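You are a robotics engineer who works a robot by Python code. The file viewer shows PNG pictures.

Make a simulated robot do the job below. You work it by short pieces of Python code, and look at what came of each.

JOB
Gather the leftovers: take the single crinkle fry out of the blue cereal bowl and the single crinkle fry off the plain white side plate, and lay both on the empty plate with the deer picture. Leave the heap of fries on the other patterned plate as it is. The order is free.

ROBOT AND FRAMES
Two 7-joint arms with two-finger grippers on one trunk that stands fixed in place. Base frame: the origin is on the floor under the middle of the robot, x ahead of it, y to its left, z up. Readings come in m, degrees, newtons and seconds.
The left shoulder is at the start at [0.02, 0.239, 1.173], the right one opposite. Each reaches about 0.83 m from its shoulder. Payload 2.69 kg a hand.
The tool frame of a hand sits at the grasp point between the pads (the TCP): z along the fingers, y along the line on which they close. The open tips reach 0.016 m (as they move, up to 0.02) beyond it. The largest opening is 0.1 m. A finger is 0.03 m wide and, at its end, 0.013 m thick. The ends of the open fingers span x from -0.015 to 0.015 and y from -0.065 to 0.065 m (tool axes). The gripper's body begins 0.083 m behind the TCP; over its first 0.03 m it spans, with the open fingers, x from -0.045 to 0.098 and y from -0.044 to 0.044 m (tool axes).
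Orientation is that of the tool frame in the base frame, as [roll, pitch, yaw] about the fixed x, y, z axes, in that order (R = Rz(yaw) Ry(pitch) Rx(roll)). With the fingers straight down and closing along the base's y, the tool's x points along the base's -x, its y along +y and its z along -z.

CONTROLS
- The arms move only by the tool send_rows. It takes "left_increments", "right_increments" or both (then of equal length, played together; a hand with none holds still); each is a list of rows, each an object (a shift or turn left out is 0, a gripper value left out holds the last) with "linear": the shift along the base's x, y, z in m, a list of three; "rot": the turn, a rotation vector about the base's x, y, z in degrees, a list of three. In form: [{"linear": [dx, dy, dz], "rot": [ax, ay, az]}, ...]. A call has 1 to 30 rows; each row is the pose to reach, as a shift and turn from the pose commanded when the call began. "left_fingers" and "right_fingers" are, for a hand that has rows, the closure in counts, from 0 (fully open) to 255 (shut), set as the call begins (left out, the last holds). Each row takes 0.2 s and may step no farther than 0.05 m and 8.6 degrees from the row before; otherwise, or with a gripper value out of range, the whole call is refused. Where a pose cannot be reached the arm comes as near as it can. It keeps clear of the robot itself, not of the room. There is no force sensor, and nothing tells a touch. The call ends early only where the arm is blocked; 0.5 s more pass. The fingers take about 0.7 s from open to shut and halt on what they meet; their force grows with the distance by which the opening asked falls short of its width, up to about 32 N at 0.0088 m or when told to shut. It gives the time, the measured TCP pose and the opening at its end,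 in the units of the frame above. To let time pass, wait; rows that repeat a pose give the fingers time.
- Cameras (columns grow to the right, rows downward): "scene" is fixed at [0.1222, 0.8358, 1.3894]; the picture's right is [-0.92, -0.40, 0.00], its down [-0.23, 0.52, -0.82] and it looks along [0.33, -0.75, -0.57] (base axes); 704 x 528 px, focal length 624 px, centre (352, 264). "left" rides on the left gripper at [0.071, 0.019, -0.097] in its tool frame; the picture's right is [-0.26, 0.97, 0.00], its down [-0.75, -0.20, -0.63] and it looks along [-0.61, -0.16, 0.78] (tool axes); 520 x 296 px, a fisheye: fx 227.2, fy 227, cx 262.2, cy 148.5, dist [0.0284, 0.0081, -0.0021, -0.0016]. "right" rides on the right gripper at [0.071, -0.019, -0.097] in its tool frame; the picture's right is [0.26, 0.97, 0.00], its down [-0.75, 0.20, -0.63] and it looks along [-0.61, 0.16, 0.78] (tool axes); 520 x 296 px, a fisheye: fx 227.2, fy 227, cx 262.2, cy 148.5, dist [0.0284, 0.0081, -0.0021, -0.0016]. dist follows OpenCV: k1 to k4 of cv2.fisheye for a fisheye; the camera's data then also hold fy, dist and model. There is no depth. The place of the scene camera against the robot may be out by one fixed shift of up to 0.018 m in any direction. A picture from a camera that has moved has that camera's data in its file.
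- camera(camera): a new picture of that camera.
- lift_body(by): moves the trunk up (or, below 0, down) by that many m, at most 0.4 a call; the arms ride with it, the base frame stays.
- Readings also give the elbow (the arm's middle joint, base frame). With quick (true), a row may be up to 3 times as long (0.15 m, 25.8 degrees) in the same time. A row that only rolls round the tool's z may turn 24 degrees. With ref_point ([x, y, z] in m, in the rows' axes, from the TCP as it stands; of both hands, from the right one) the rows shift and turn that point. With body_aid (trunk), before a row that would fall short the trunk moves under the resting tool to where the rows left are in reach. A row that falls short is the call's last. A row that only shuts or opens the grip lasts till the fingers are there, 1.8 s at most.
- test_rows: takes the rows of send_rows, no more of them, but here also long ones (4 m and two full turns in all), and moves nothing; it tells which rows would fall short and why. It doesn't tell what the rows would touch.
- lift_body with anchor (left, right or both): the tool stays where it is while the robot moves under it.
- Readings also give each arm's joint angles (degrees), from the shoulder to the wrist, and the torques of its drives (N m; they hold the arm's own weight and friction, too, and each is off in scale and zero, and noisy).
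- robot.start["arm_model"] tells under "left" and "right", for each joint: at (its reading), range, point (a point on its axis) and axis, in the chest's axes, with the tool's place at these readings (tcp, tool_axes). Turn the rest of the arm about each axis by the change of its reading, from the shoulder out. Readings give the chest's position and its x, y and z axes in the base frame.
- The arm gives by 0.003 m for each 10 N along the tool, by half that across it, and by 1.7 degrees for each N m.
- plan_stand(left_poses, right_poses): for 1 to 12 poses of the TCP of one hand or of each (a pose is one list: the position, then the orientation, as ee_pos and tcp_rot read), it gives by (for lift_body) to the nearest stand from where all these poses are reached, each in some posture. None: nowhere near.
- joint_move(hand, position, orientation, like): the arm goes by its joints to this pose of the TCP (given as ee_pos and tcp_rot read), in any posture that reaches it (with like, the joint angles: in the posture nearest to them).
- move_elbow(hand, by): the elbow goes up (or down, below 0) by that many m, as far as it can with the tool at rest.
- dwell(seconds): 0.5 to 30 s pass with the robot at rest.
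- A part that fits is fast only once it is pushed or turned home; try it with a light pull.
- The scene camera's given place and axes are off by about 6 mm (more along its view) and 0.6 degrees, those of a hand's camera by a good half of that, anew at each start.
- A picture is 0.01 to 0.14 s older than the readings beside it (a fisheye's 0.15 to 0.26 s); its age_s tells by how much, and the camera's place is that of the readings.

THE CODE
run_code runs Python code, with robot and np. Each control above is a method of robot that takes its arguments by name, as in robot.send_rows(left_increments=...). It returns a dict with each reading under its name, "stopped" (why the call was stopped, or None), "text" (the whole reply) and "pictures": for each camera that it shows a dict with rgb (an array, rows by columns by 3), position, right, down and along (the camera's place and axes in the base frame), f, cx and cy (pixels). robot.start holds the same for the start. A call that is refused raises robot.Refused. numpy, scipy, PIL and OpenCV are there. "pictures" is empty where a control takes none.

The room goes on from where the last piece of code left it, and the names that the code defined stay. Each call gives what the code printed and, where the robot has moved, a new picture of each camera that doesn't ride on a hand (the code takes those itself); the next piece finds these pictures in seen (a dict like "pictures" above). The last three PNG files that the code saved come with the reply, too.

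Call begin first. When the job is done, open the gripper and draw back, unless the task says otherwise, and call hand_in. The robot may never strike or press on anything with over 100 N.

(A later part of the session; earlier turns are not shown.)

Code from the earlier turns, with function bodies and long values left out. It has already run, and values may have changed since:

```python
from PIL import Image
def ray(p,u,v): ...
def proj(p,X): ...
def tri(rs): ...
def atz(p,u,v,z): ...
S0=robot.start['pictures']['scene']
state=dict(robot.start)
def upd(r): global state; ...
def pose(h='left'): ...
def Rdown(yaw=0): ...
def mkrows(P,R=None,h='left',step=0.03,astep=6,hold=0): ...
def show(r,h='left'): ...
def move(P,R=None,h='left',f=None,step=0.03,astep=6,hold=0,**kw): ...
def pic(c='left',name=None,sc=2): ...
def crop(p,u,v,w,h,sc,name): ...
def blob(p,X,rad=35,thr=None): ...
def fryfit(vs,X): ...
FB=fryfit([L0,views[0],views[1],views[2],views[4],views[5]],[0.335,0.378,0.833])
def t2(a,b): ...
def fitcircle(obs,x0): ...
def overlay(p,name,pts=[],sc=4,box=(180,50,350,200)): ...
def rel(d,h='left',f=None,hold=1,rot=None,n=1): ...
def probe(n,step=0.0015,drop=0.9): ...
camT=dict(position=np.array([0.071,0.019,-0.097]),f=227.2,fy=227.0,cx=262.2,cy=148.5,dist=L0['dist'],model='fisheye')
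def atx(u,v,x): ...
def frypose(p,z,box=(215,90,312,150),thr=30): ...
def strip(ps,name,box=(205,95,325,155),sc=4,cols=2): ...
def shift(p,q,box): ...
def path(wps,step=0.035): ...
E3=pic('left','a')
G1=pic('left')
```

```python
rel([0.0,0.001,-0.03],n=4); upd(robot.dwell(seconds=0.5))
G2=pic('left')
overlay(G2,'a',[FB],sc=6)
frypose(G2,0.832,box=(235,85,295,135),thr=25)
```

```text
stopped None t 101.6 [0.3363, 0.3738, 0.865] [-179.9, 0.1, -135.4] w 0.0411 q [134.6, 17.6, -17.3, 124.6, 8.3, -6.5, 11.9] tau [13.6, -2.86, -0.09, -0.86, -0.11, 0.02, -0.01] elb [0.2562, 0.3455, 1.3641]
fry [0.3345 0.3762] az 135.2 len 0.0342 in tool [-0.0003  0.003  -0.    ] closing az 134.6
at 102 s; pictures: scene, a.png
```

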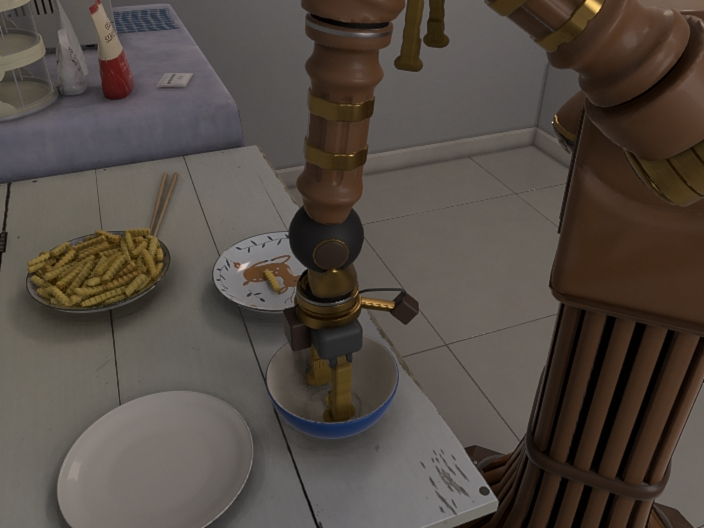

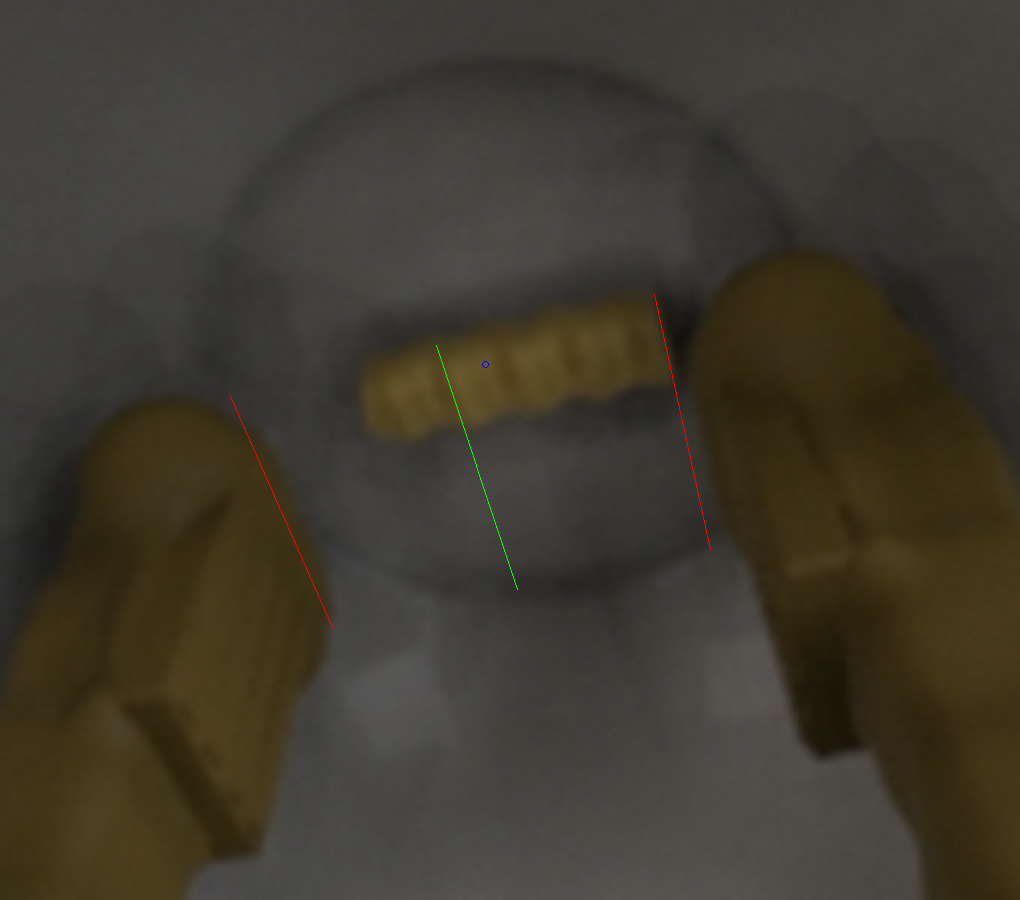

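```python
def toolxy(u,v,z):
    o,d=ray(camT,u,v);return (o+d*(z-o[2])/d[2])
ra,rb=toolxy(160+322/5-.5,30+545/5-.5,0.016),toolxy(160+719/5-.5,30+452/5-.5,0.016);print('ref',ra,rb,(ra+rb)/2,np.linalg.norm(ra-rb))
a,b=toolxy(180+364/6-.5,50+402/6-.5,0.033),toolxy(180+668/6-.5,50+338/6-.5,0.033);print('now',a,b,(a+b)/2,np.linalg.norm(a-b))
e=(a+b)/2-(ra+rb)/2; e[2]=0; dw=pose()[1].apply(e);print(e,dw)
rel([dw[0],dw[1],-0.009],n=3); upd(robot.dwell(seconds=0.5))
G3=pic('left')
overlay(G3,'a',[],sc=6)
```

```text
ref [-0.0036 -0.0257  0.016 ] [-0.0028  0.0243  0.016 ] [-0.0032 -0.0007  0.016 ] 0.049999777613451396
now [-0.0005 -0.0153  0.033 ] [-0.0012  0.0189  0.033 ] [-0.0008  0.0018  0.033 ] 0.034223474165453585
[0.0023 0.0025 0.    ] [-0.0034  0.0001 -0.    ]
stopped None t 103.1 [0.3334, 0.3744, 0.8573] [-179.8, 0.1, -135.4] w 0.0411 q [133.2, 18.5, -16.9, 124.6, 8.2, -5.0, 11.6] tau [13.45, -2.85, -0.4, -0.25, -0.12, -0.02, -0.06] elb [0.2615, 0.3507, 1.3606]
at 104 s; pictures: scene, a.png
```

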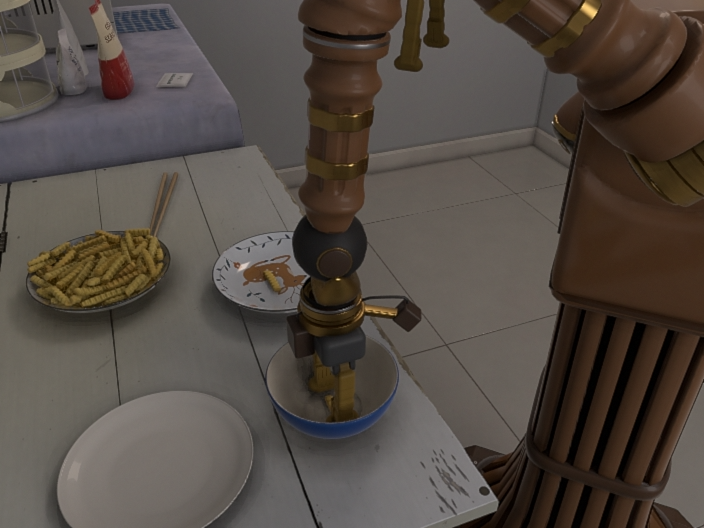

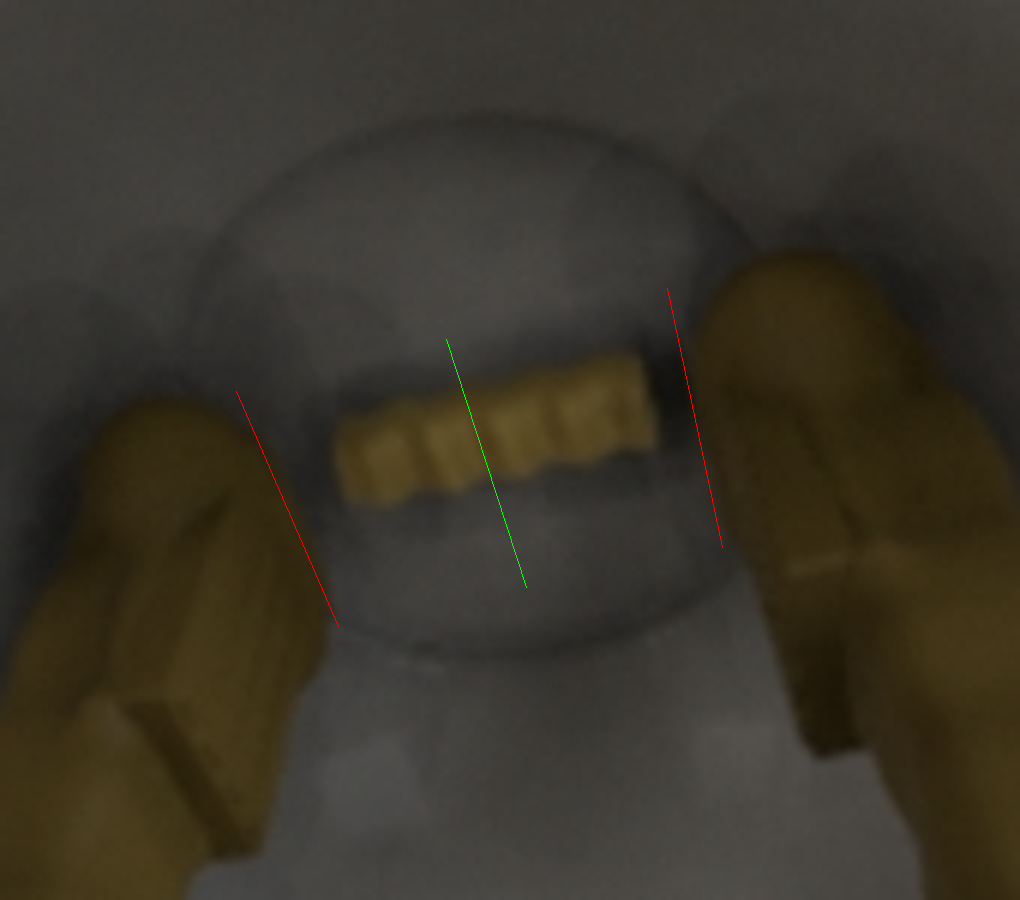

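```python
rel([0,0,-0.0015])
probe(9,drop=0.6)
G4=pic('left')
overlay(G4,'a',[],sc=6)
```

```text
stopped None t 104.2 [0.332, 0.3765, 0.8544] [-179.9, 0.1, -135.4] w 0.0411 q [132.9, 18.8, -16.9, 124.5, 8.1, -4.8, 11.5] tau [13.61, -2.89, -0.25, -0.55, -0.04, -0.02, 0.0] elb [0.2607, 0.3514, 1.3593]
stopped None t 104.9 [0.3319, 0.3755, 0.853] [-179.9, 0.1, -135.4] w 0.0411 q [132.6, 18.9, -16.8, 124.5, 8.1, -4.5, 11.5] tau [13.55, -2.95, -0.14, -0.58, -0.04, -0.01, 0.0] elb [0.2622, 0.3528, 1.3596]
stopped None t 105.7 [0.3322, 0.3763, 0.8509] [-179.8, 0.1, -135.4] w 0.0411 q [132.4, 19.0, -16.7, 124.3, 8.1, -4.4, 11.5] tau [13.62, -2.87, -0.56, -0.61, -0.14, -0.03, -0.05] elb [0.2627, 0.3553, 1.355]
stopped None t 106.4 [0.3324, 0.3757, 0.8511] [-179.8, 0.1, -135.4] w 0.0411 q [132.2, 19.0, -16.6, 124.3, 8.1, -4.2, 11.5] tau [13.69, -2.73, -0.26, -0.25, -0.02, -0.02, 0.01] elb [0.263, 0.352, 1.3537]
stopped None t 107.0 [0.3319, 0.3756, 0.8488] [-179.9, 0.1, -135.4] w 0.0411 q [131.8, 19.1, -16.5, 124.1, 8.1, -4.1, 11.5] tau [13.81, -2.93, -0.18, -0.53, -0.02, -0.05, 0.02] elb [0.2676, 0.352, 1.352]
stopped None t 107.4 [0.3321, 0.3756, 0.8485] [-179.9, 0.1, -135.4] w 0.0411 q [131.7, 19.1, -16.4, 124.0, 8.1, -4.1, 11.5] tau [12.67, -3.12, -0.89, -0.52, -0.04, -0.02, 0.01] elb [0.2676, 0.352, 1.352]
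touch
at 107 s; pictures: scene, a.png
```

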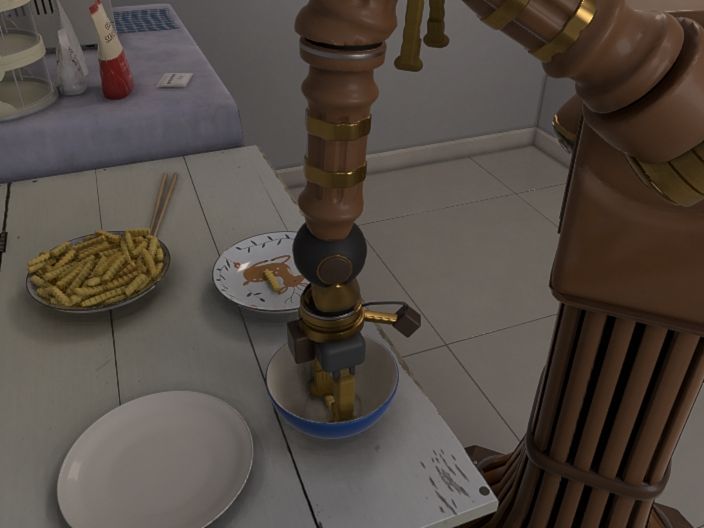

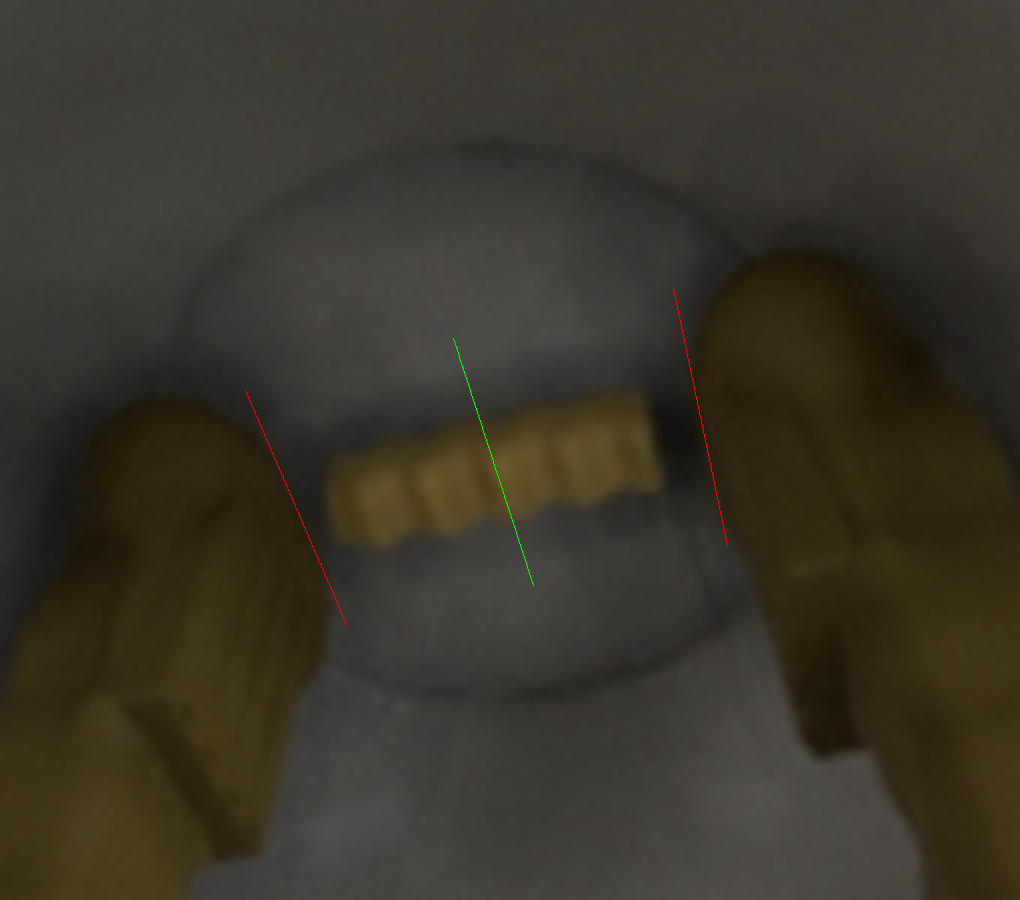

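```python
a,b=toolxy(180+330/6-.5,50+502/6-.5,0.016),toolxy(180+656/6-.5,50+442/6-.5,0.016);print('now',a,b,(a+b)/2,np.linalg.norm(a-b))
rel([0,0,-0.0003],f=159,hold=0,n=3)
upd(robot.dwell(seconds=0.5)); show(state)
G5=pic('left')
overlay(G5,'a',[],sc=6)
print(shift(G4,G5,(238,112,288,142)))
```

```text
now [-0.0015 -0.0179  0.016 ] [-0.0029  0.0155  0.016 ] [-0.0022 -0.0012  0.016 ] 0.03345994491555514
stopped None t 108.2 [0.3323, 0.3757, 0.8473] [-179.9, 0.1, -135.4] w 0.0371 q [131.6, 19.1, -16.4, 123.9, 8.1, -4.1, 11.5] tau [13.71, -3.29, -0.05, 0.3, -0.02, -0.12, 0.01] elb [0.2632, 0.3546, 1.3521]
stopped None t 108.7 [0.3321, 0.3754, 0.8474] [-179.9, 0.1, -135.4] w 0.0371 q [131.6, 19.1, -16.4, 124.0, 8.1, -4.0, 11.5] tau [13.12, -3.39, 0.07, 1.07, -0.07, -0.29, 0.03] elb [0.2634, 0.3527, 1.3539]
[0.99 0.24]
at 109 s; pictures: scene, a.png
```

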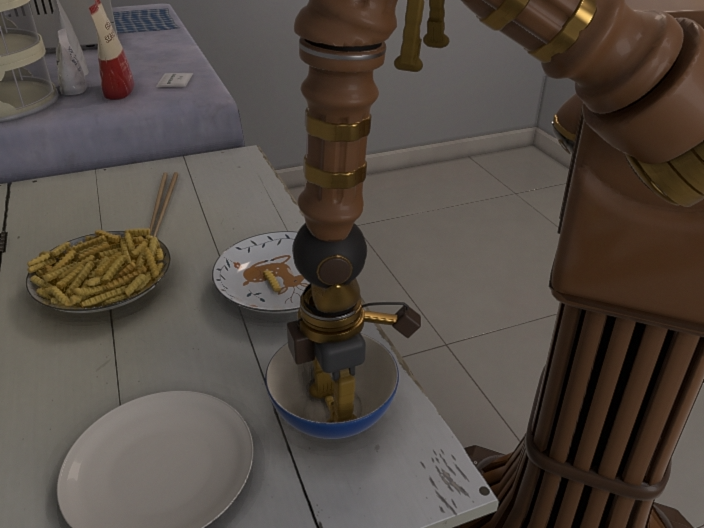

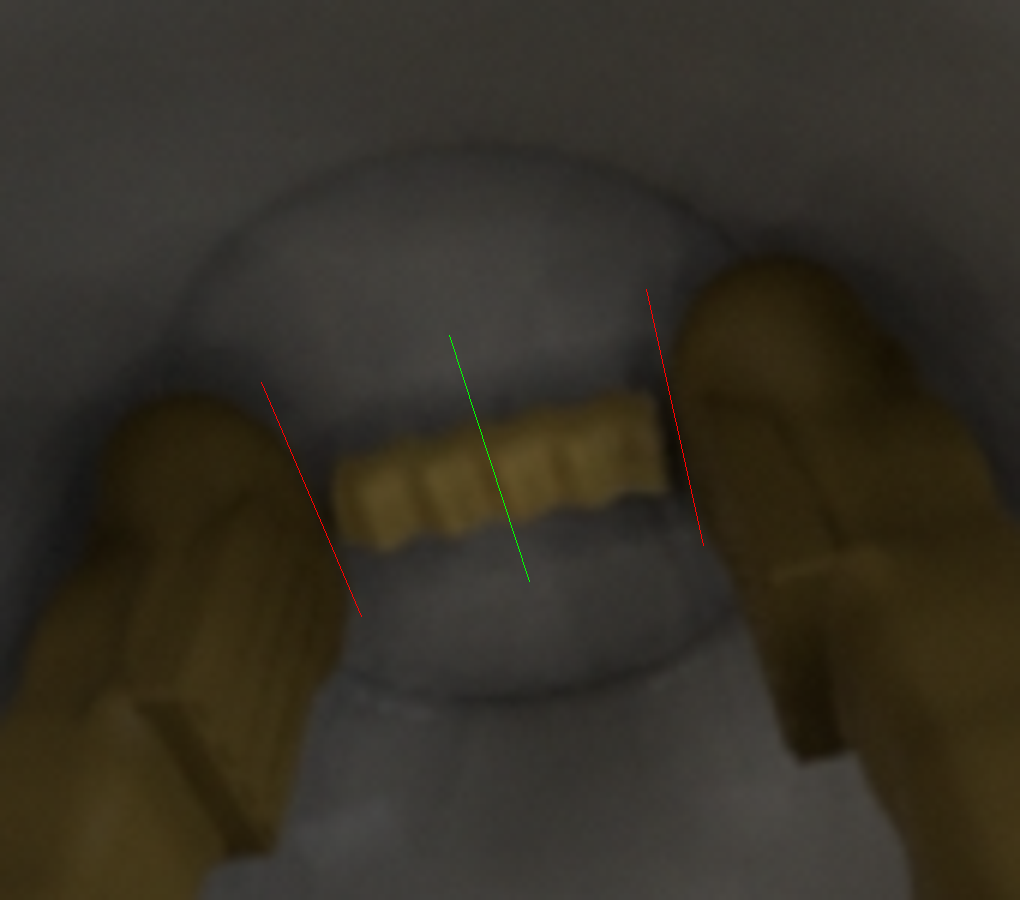

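```python
rel([0,0,-0.001],hold=0)
rel([0,0,-0.0002],f=172,hold=0,n=3)
qs=[pic('left')]
rel([0,0,0.008],n=2,hold=0)
for i in range(7):
    qs.append(pic('left')); print(state['time_s'],state['left_width'],shift(qs[0],qs[-1],(242,115,260,148)),shift(qs[0],qs[-1],(266,108,284,142)))
    if state['left_width']<0.031: break
    upd(robot.dwell(seconds=0.7))
strip(qs,'a')
```

```text
stopped None t 109.2 [0.3313, 0.3771, 0.8484] [-179.9, 0.1, -135.4] w 0.0371 q [131.6, 19.1, -16.4, 124.1, 8.1, -4.0, 11.5] tau [13.12, -3.2, -0.13, 0.45, 0.0, -0.34, 0.01] elb [0.2668, 0.3505, 1.3555]
stopped None t 110.2 [0.331, 0.377, 0.8481] [-179.9, 0.0, -135.4] w 0.0342 q [131.6, 19.1, -16.4, 124.0, 8.1, -4.0, 11.5] tau [12.78, -3.12, 0.37, 0.16, -0.04, -0.16, 0.02] elb [0.2663, 0.3509, 1.3513]
stopped None t 111.0 [0.3312, 0.3765, 0.8535] [-179.9, 0.0, -135.4] w 0.0342 q [132.7, 18.9, -16.9, 124.4, 8.0, -4.7, 11.4] tau [14.46, -3.53, -0.61, -0.31, 0.03, -0.15, 0.06] elb [0.262, 0.3502, 1.3594]
111.0 0.0342 [ 0.01 -0.14] [ 0.1  -0.08]
111.7 0.0342 [-0.14 -0.15] [-0.03 -0.05]
112.4 0.0342 [-0.12 -0.11] [ 0.09 -0.09]
113.1 0.0342 [-0.07 -0.13] [ 0.02 -0.07]
113.8 0.0342 [-0.08 -0.14] [-0.01 -0.08]
114.5 0.0342 [-0.05 -0.16] [ 0.01 -0.05]
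115.2 0.0342 [-0.09 -0.14] [-0.06 -0.09]
at 116 s; pictures: scene, a.png
```

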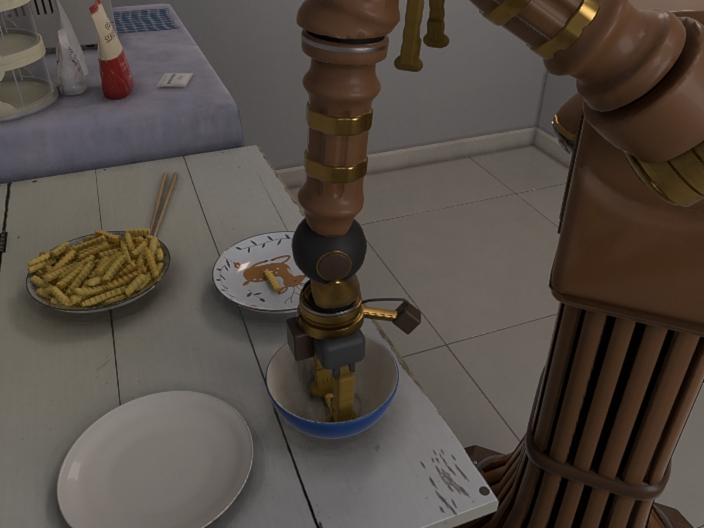

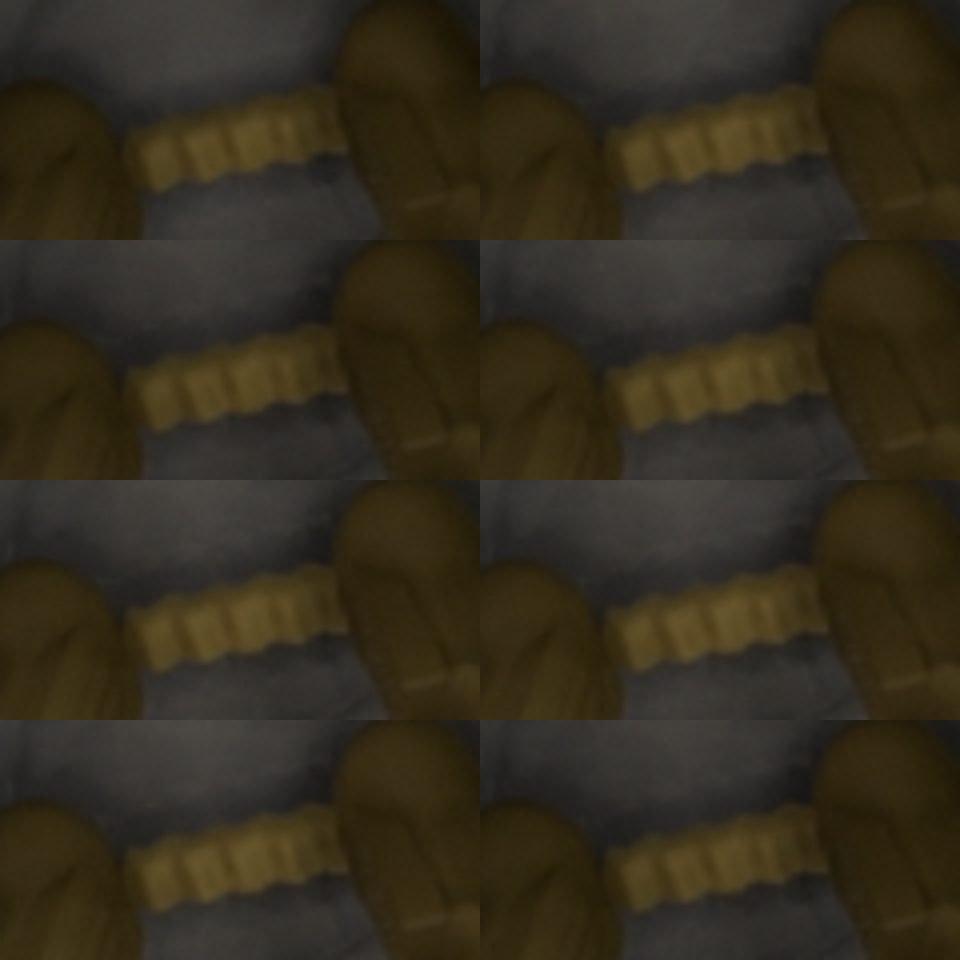

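```python
rows=path([[0.332,0.376,0.905],[0.340,0.365,0.922],[0.40,0.29,0.922],[0.492,0.176,0.895],[0.501,0.164,0.88],[0.501,0.164,0.857]])
print(len(rows)); t=robot.test_rows(left_increments=rows)['text'];print(t)
if 'every row' in t:
    r=upd(robot.send_rows(left_increments=rows));show(r)
    H1=pic('left','a')
```

```text
14
every row is in reach
stopped None t 119.2 [0.5018, 0.1644, 0.8558] [179.9, -0.1, -135.4] w 0.0342 q [121.0, -14.5, -2.3, 89.9, 18.1, -30.9, 40.4] tau [18.5, 2.41, -1.17, -2.47, 0.0, -0.03, -0.05] elb [0.3026, 0.1605, 1.3076]
at 119 s; pictures: scene, a.png
```

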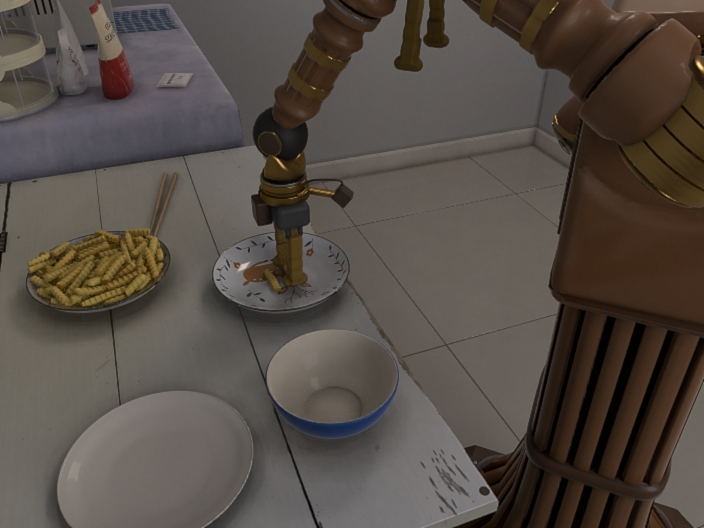

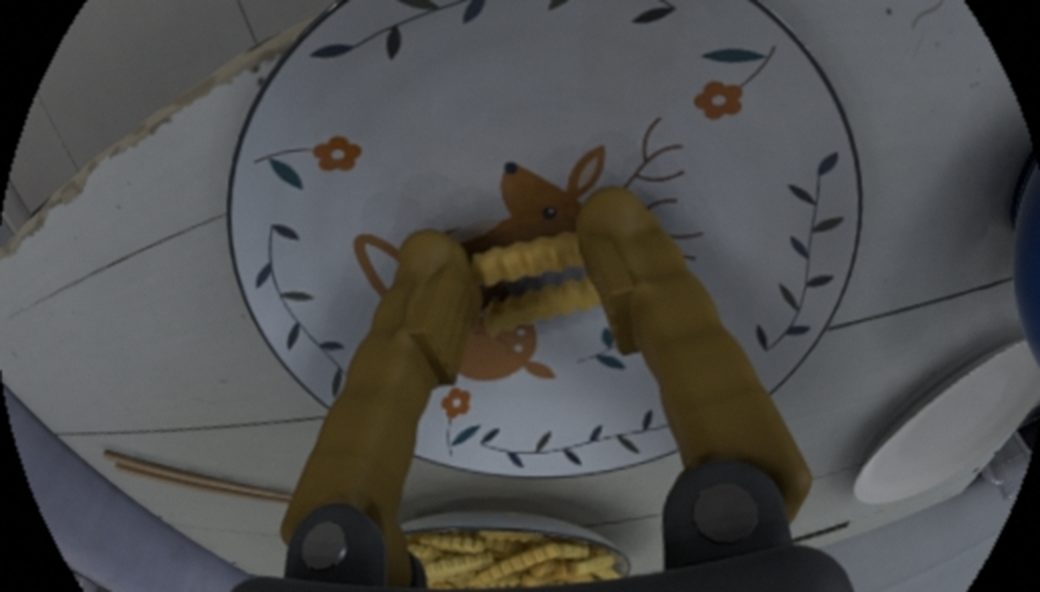

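```python
rel([0,0,-0.003],hold=0)
touched=probe(7,step=0.0015,drop=0.8)
if touched:
    rel([0,0,0.002],hold=0)
    rel([0,0,0.0005],f=148,hold=0,n=4)
    rel([0,0,0.07],n=7)
    upd(robot.dwell(seconds=0.5))
H2=pic('left','a')
```

```text
stopped None t 119.8 [0.501, 0.1643, 0.8536] [180.0, -0.1, -135.4] w 0.0342 q [120.6, -14.4, -2.4, 89.7, 18.1, -30.7, 40.3] tau [18.56, 2.56, -1.46, -2.89, -0.04, -0.02, 0.0] elb [0.3033, 0.1595, 1.304]
stopped None t 120.4 [0.5017, 0.1646, 0.8518] [180.0, 0.0, -135.4] w 0.0342 q [120.4, -14.3, -2.4, 89.7, 18.1, -30.5, 40.2] tau [18.64, 2.42, -1.39, -3.06, -0.04, 0.0, -0.01] elb [0.3058, 0.1619, 1.3042]
stopped None t 120.8 [0.5026, 0.164, 0.8501] [180.0, 0.0, -135.4] w 0.0342 q [120.3, -14.3, -2.4, 89.7, 18.1, -30.3, 40.2] tau [18.45, 2.58, -1.4, -2.48, -0.05, 0.03, 0.0] elb [0.3052, 0.1629, 1.3024]
stopped None t 121.4 [0.5022, 0.1639, 0.8488] [180.0, 0.0, -135.4] w 0.0342 q [120.0, -14.3, -2.4, 89.7, 18.1, -30.1, 40.2] tau [18.71, 2.34, -1.6, -2.88, -0.06, -0.02, 0.0] elb [0.3061, 0.1613, 1.3028]
stopped None t 121.9 [0.5012, 0.1634, 0.8482] [180.0, 0.0, -135.4] w 0.0342 q [119.9, -14.3, -2.4, 89.7, 18.1, -30.0, 40.2] tau [18.52, 2.33, -1.42, -2.56, -0.02, 0.02, -0.02] elb [0.3058, 0.1588, 1.3035]
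stopped None t 122.3 [0.5011, 0.1634, 0.8479] [-180.0, 0.0, -135.4] w 0.0342 q [119.8, -14.2, -2.4, 89.7, 18.1, -29.8, 40.2] tau [18.2, 2.34, -1.1, -1.66, -0.06, -0.07, 0.0] elb [0.3052, 0.1631, 1.3002]
stopped None t 122.8 [0.5011, 0.1634, 0.8478] [-180.0, 0.1, -135.4] w 0.0342 q [119.8, -14.2, -2.4, 89.7, 18.1, -29.8, 40.2] tau [15.06, 1.46, -1.43, -1.78, -0.06, -0.12, 0.04] elb [0.3052, 0.1631, 1.3002]
touch
stopped None t 123.3 [0.5011, 0.1634, 0.8478] [-180.0, 0.0, -135.4] w 0.0342 q [119.9, -14.2, -2.4, 89.7, 18.1, -29.8, 40.1] tau [17.52, 1.88, -1.37, -1.79, -0.05, -0.23, -0.02] elb [0.3052, 0.1631, 1.3002]
stopped None t 124.4 [0.5008, 0.1632, 0.8482] [180.0, 0.0, -135.5] w 0.0421 q [119.9, -14.3, -2.4, 89.7, 18.1, -29.9, 40.2] tau [17.56, 1.54, -1.22, -2.9, 0.05, 0.08, 0.03] elb [0.3069, 0.1607, 1.3042]
stopped None t 126.3 [0.4995, 0.163, 0.918] [180.0, 0.0, -135.5] w 0.0424 q [130.0, -14.7, -1.7, 93.3, 17.8, -36.3, 40.5] tau [18.79, 2.87, -1.75, -2.89, -0.08, -0.17, -0.01] elb [0.2773, 0.1575, 1.3487]
at 127 s; pictures: scene, a.png
```

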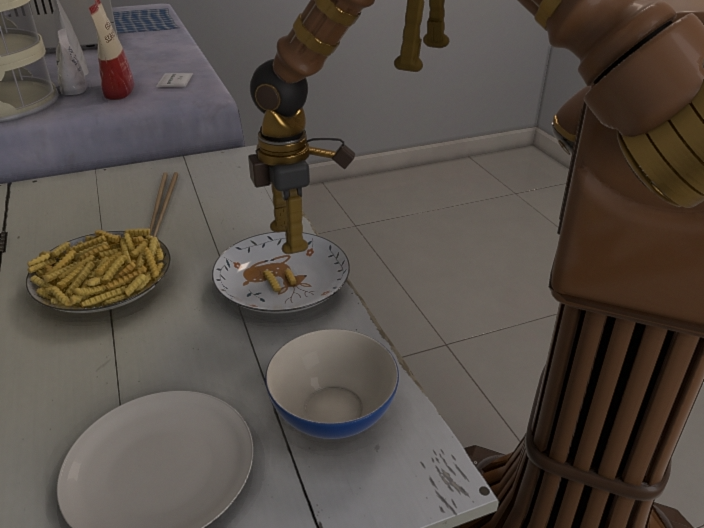

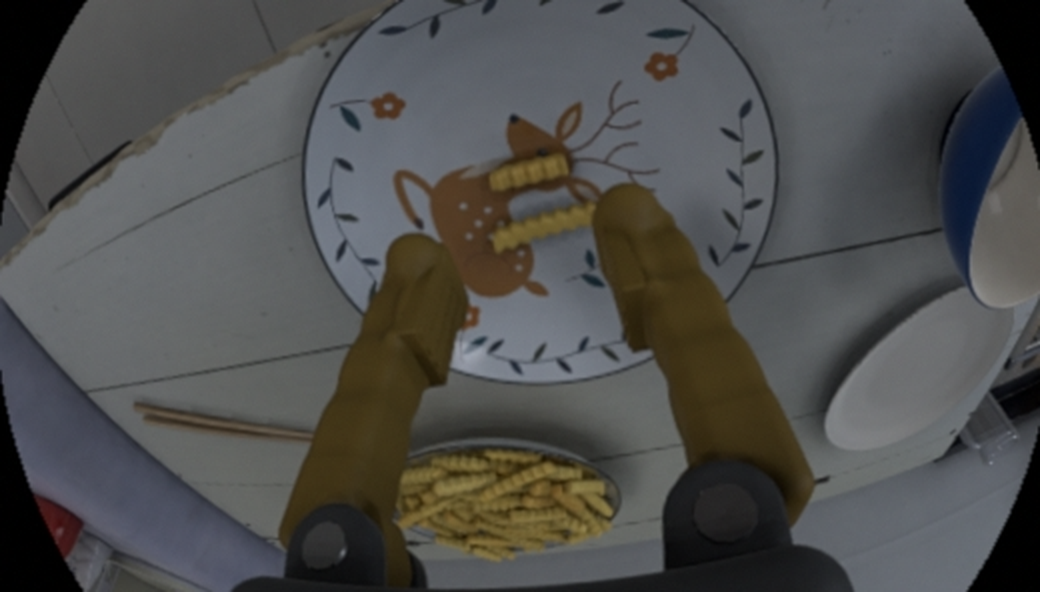

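```python
rel([0,0,0.08],f=0,n=3,hold=0)
move([0.33,0.38,1.14],Rdown(0),hold=1)
upd(robot.dwell(seconds=2))
Z=pic('scene'); pic('left','b')
box=(0,150,440,528)
A=Image.fromarray(np.hstack([np.array(Image.fromarray(x['rgb']).crop(box)) for x in (S0,Z)])); A.resize((A.width*2,A.height*2),Image.LANCZOS).save('a.png')
```

```text
stopped None t 128.0 [0.5013, 0.165, 0.9966] [179.7, 0.0, -135.4] w 0.0996 q [139.8, -12.2, 0.8, 93.2, 11.8, -45.7, 44.9] tau [17.74, 3.13, -1.16, -4.16, -0.15, -0.15, 0.07] elb [0.2442, 0.171, 1.3953]
stopped None t 131.2 [0.3306, 0.379, 1.1337] [-179.6, -1.1, -179.9] w 0.0996 q [172.0, -2.5, -29.9, 118.9, 7.7, -56.0, -33.7] tau [76.74, -1.88, -0.97, -4.36, -0.12, -0.05, 0.05] elb [0.0896, 0.2388, 1.4889]
at 133 s; pictures: scene, b.png, a.png
```

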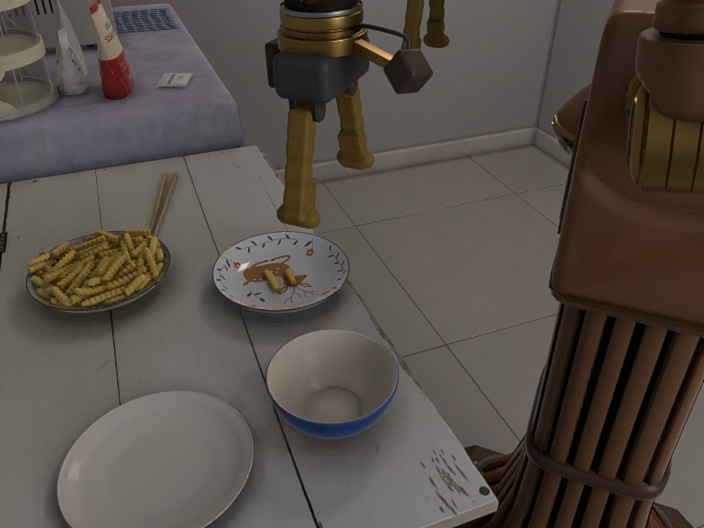

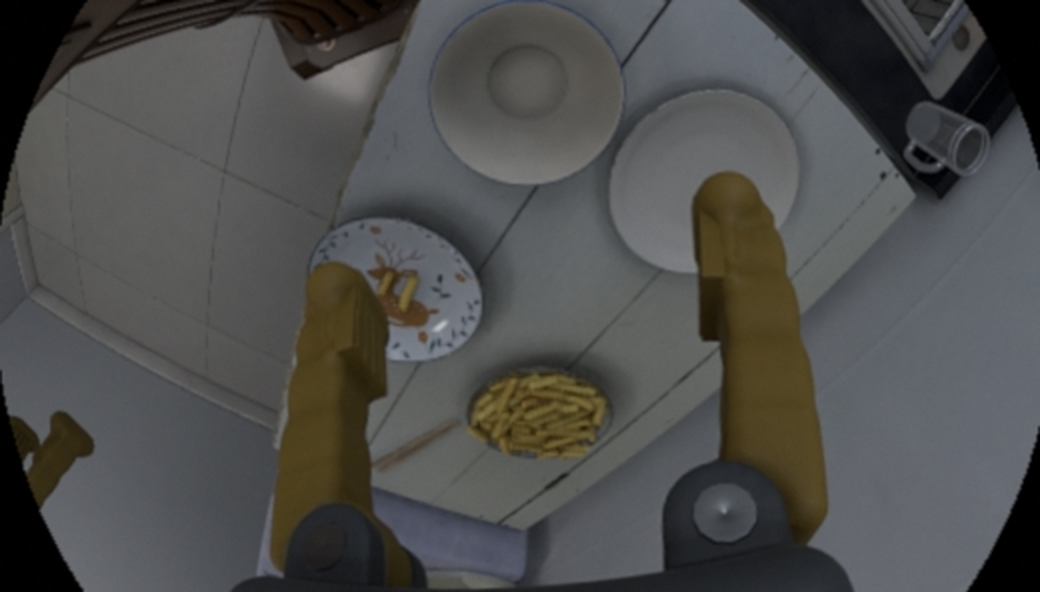

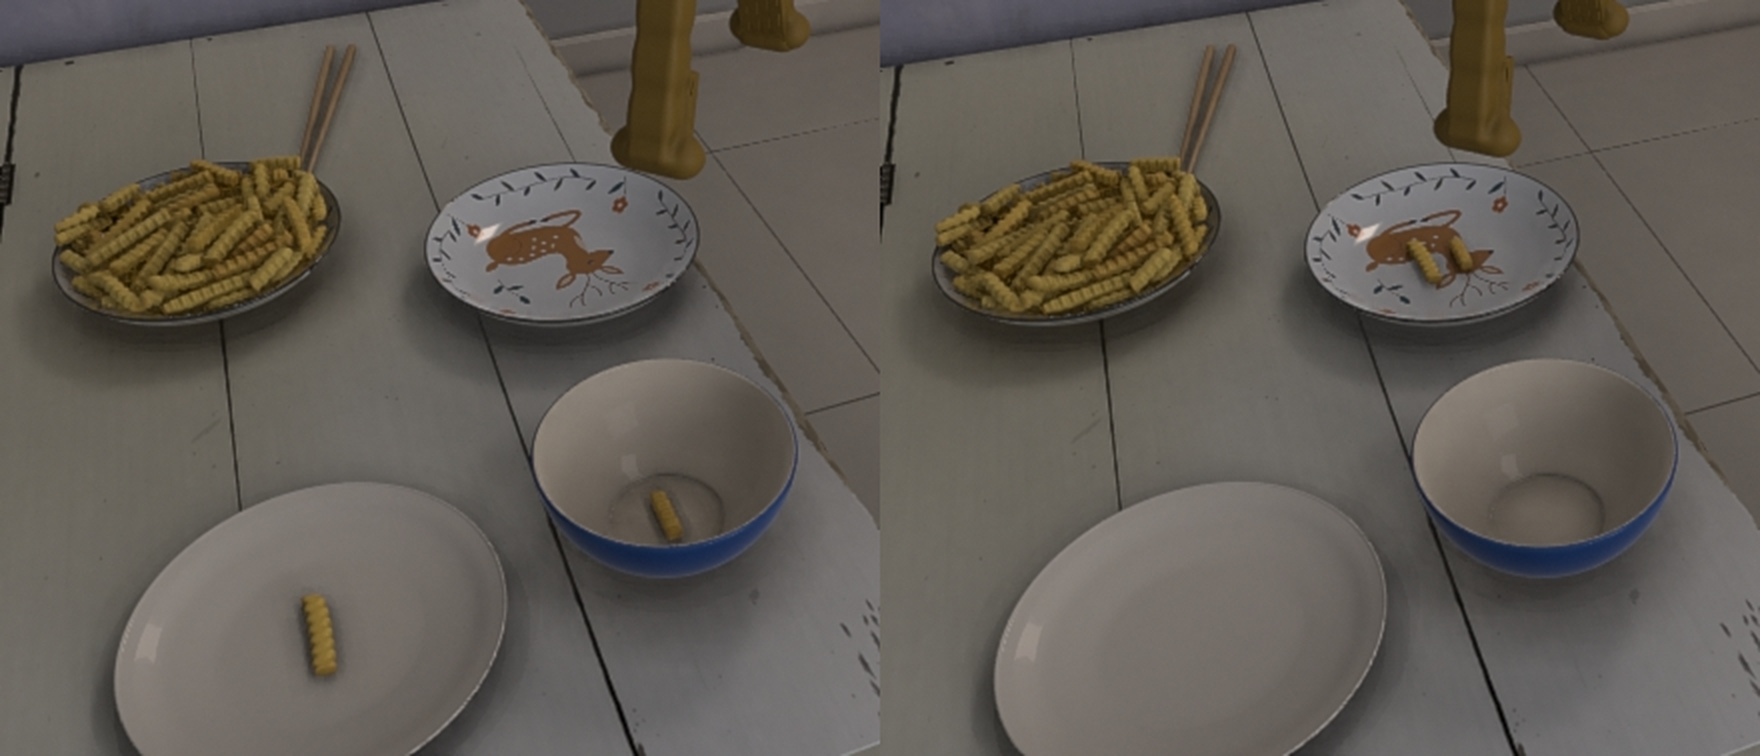

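```python
rel([0.01,0,-0.075],n=3)
r=upd(robot.dwell(seconds=1));show(r)
Z2=pic('scene')
box=(15,215,185,325)
A=Image.fromarray(np.vstack([np.array(Image.fromarray(x['rgb']).crop(box)) for x in (S0,Z2)])); A.resize((A.width*5,A.height*5),Image.LANCZOS).save('a.png')
```

```text
stopped None t 134.3 [0.3408, 0.3802, 1.0651] [-179.5, 0.1, -179.8] w 0.0996 q [165.0, 2.1, -27.6, 123.4, 9.0, -41.9, -33.9] tau [10.31, -2.3, -0.76, -3.3, -0.03, -0.01, -0.03] elb [0.1266, 0.2629, 1.4761]
stopped None t 135.3 [0.3407, 0.3802, 1.065] [-179.5, 0.1, -179.8] w 0.0996 q [165.1, 2.1, -27.7, 123.5, 9.1, -41.8, -33.9] tau [10.67, -3.42, -0.91, -3.68, -0.06, -0.08, 0.0] elb [0.1266, 0.2629, 1.4761]
at 135 s; pictures: scene, a.png
```

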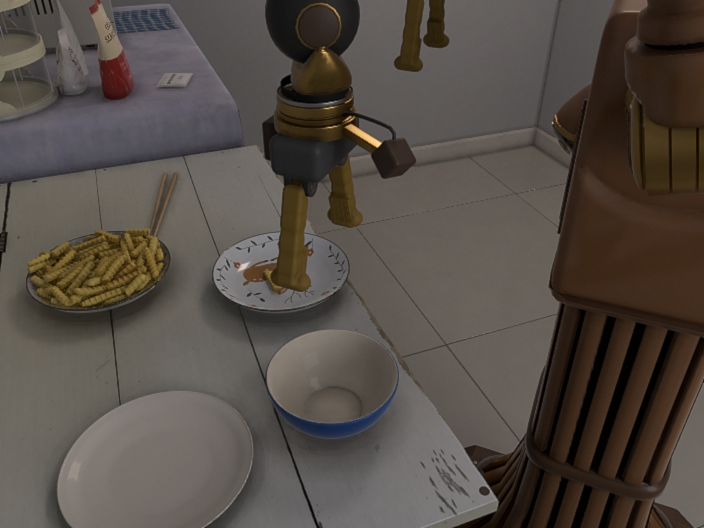

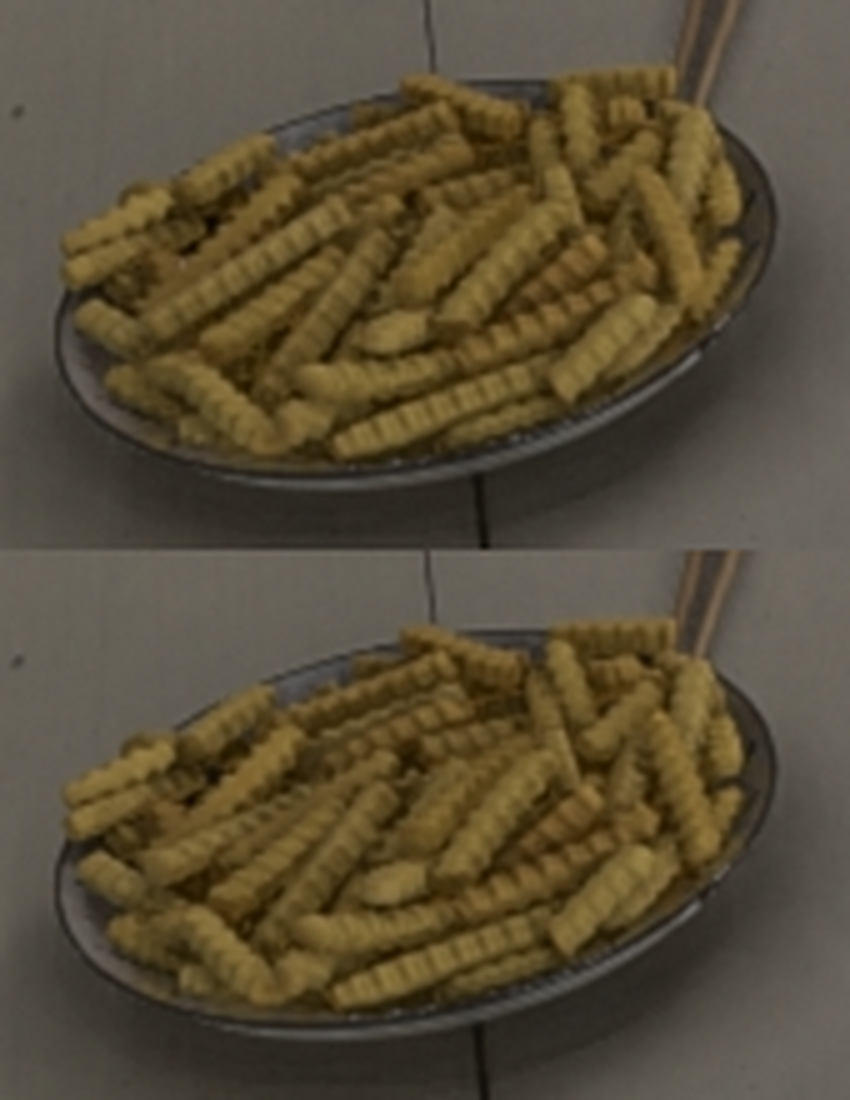

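Request:
hand_in()

```text
Handed in.
```

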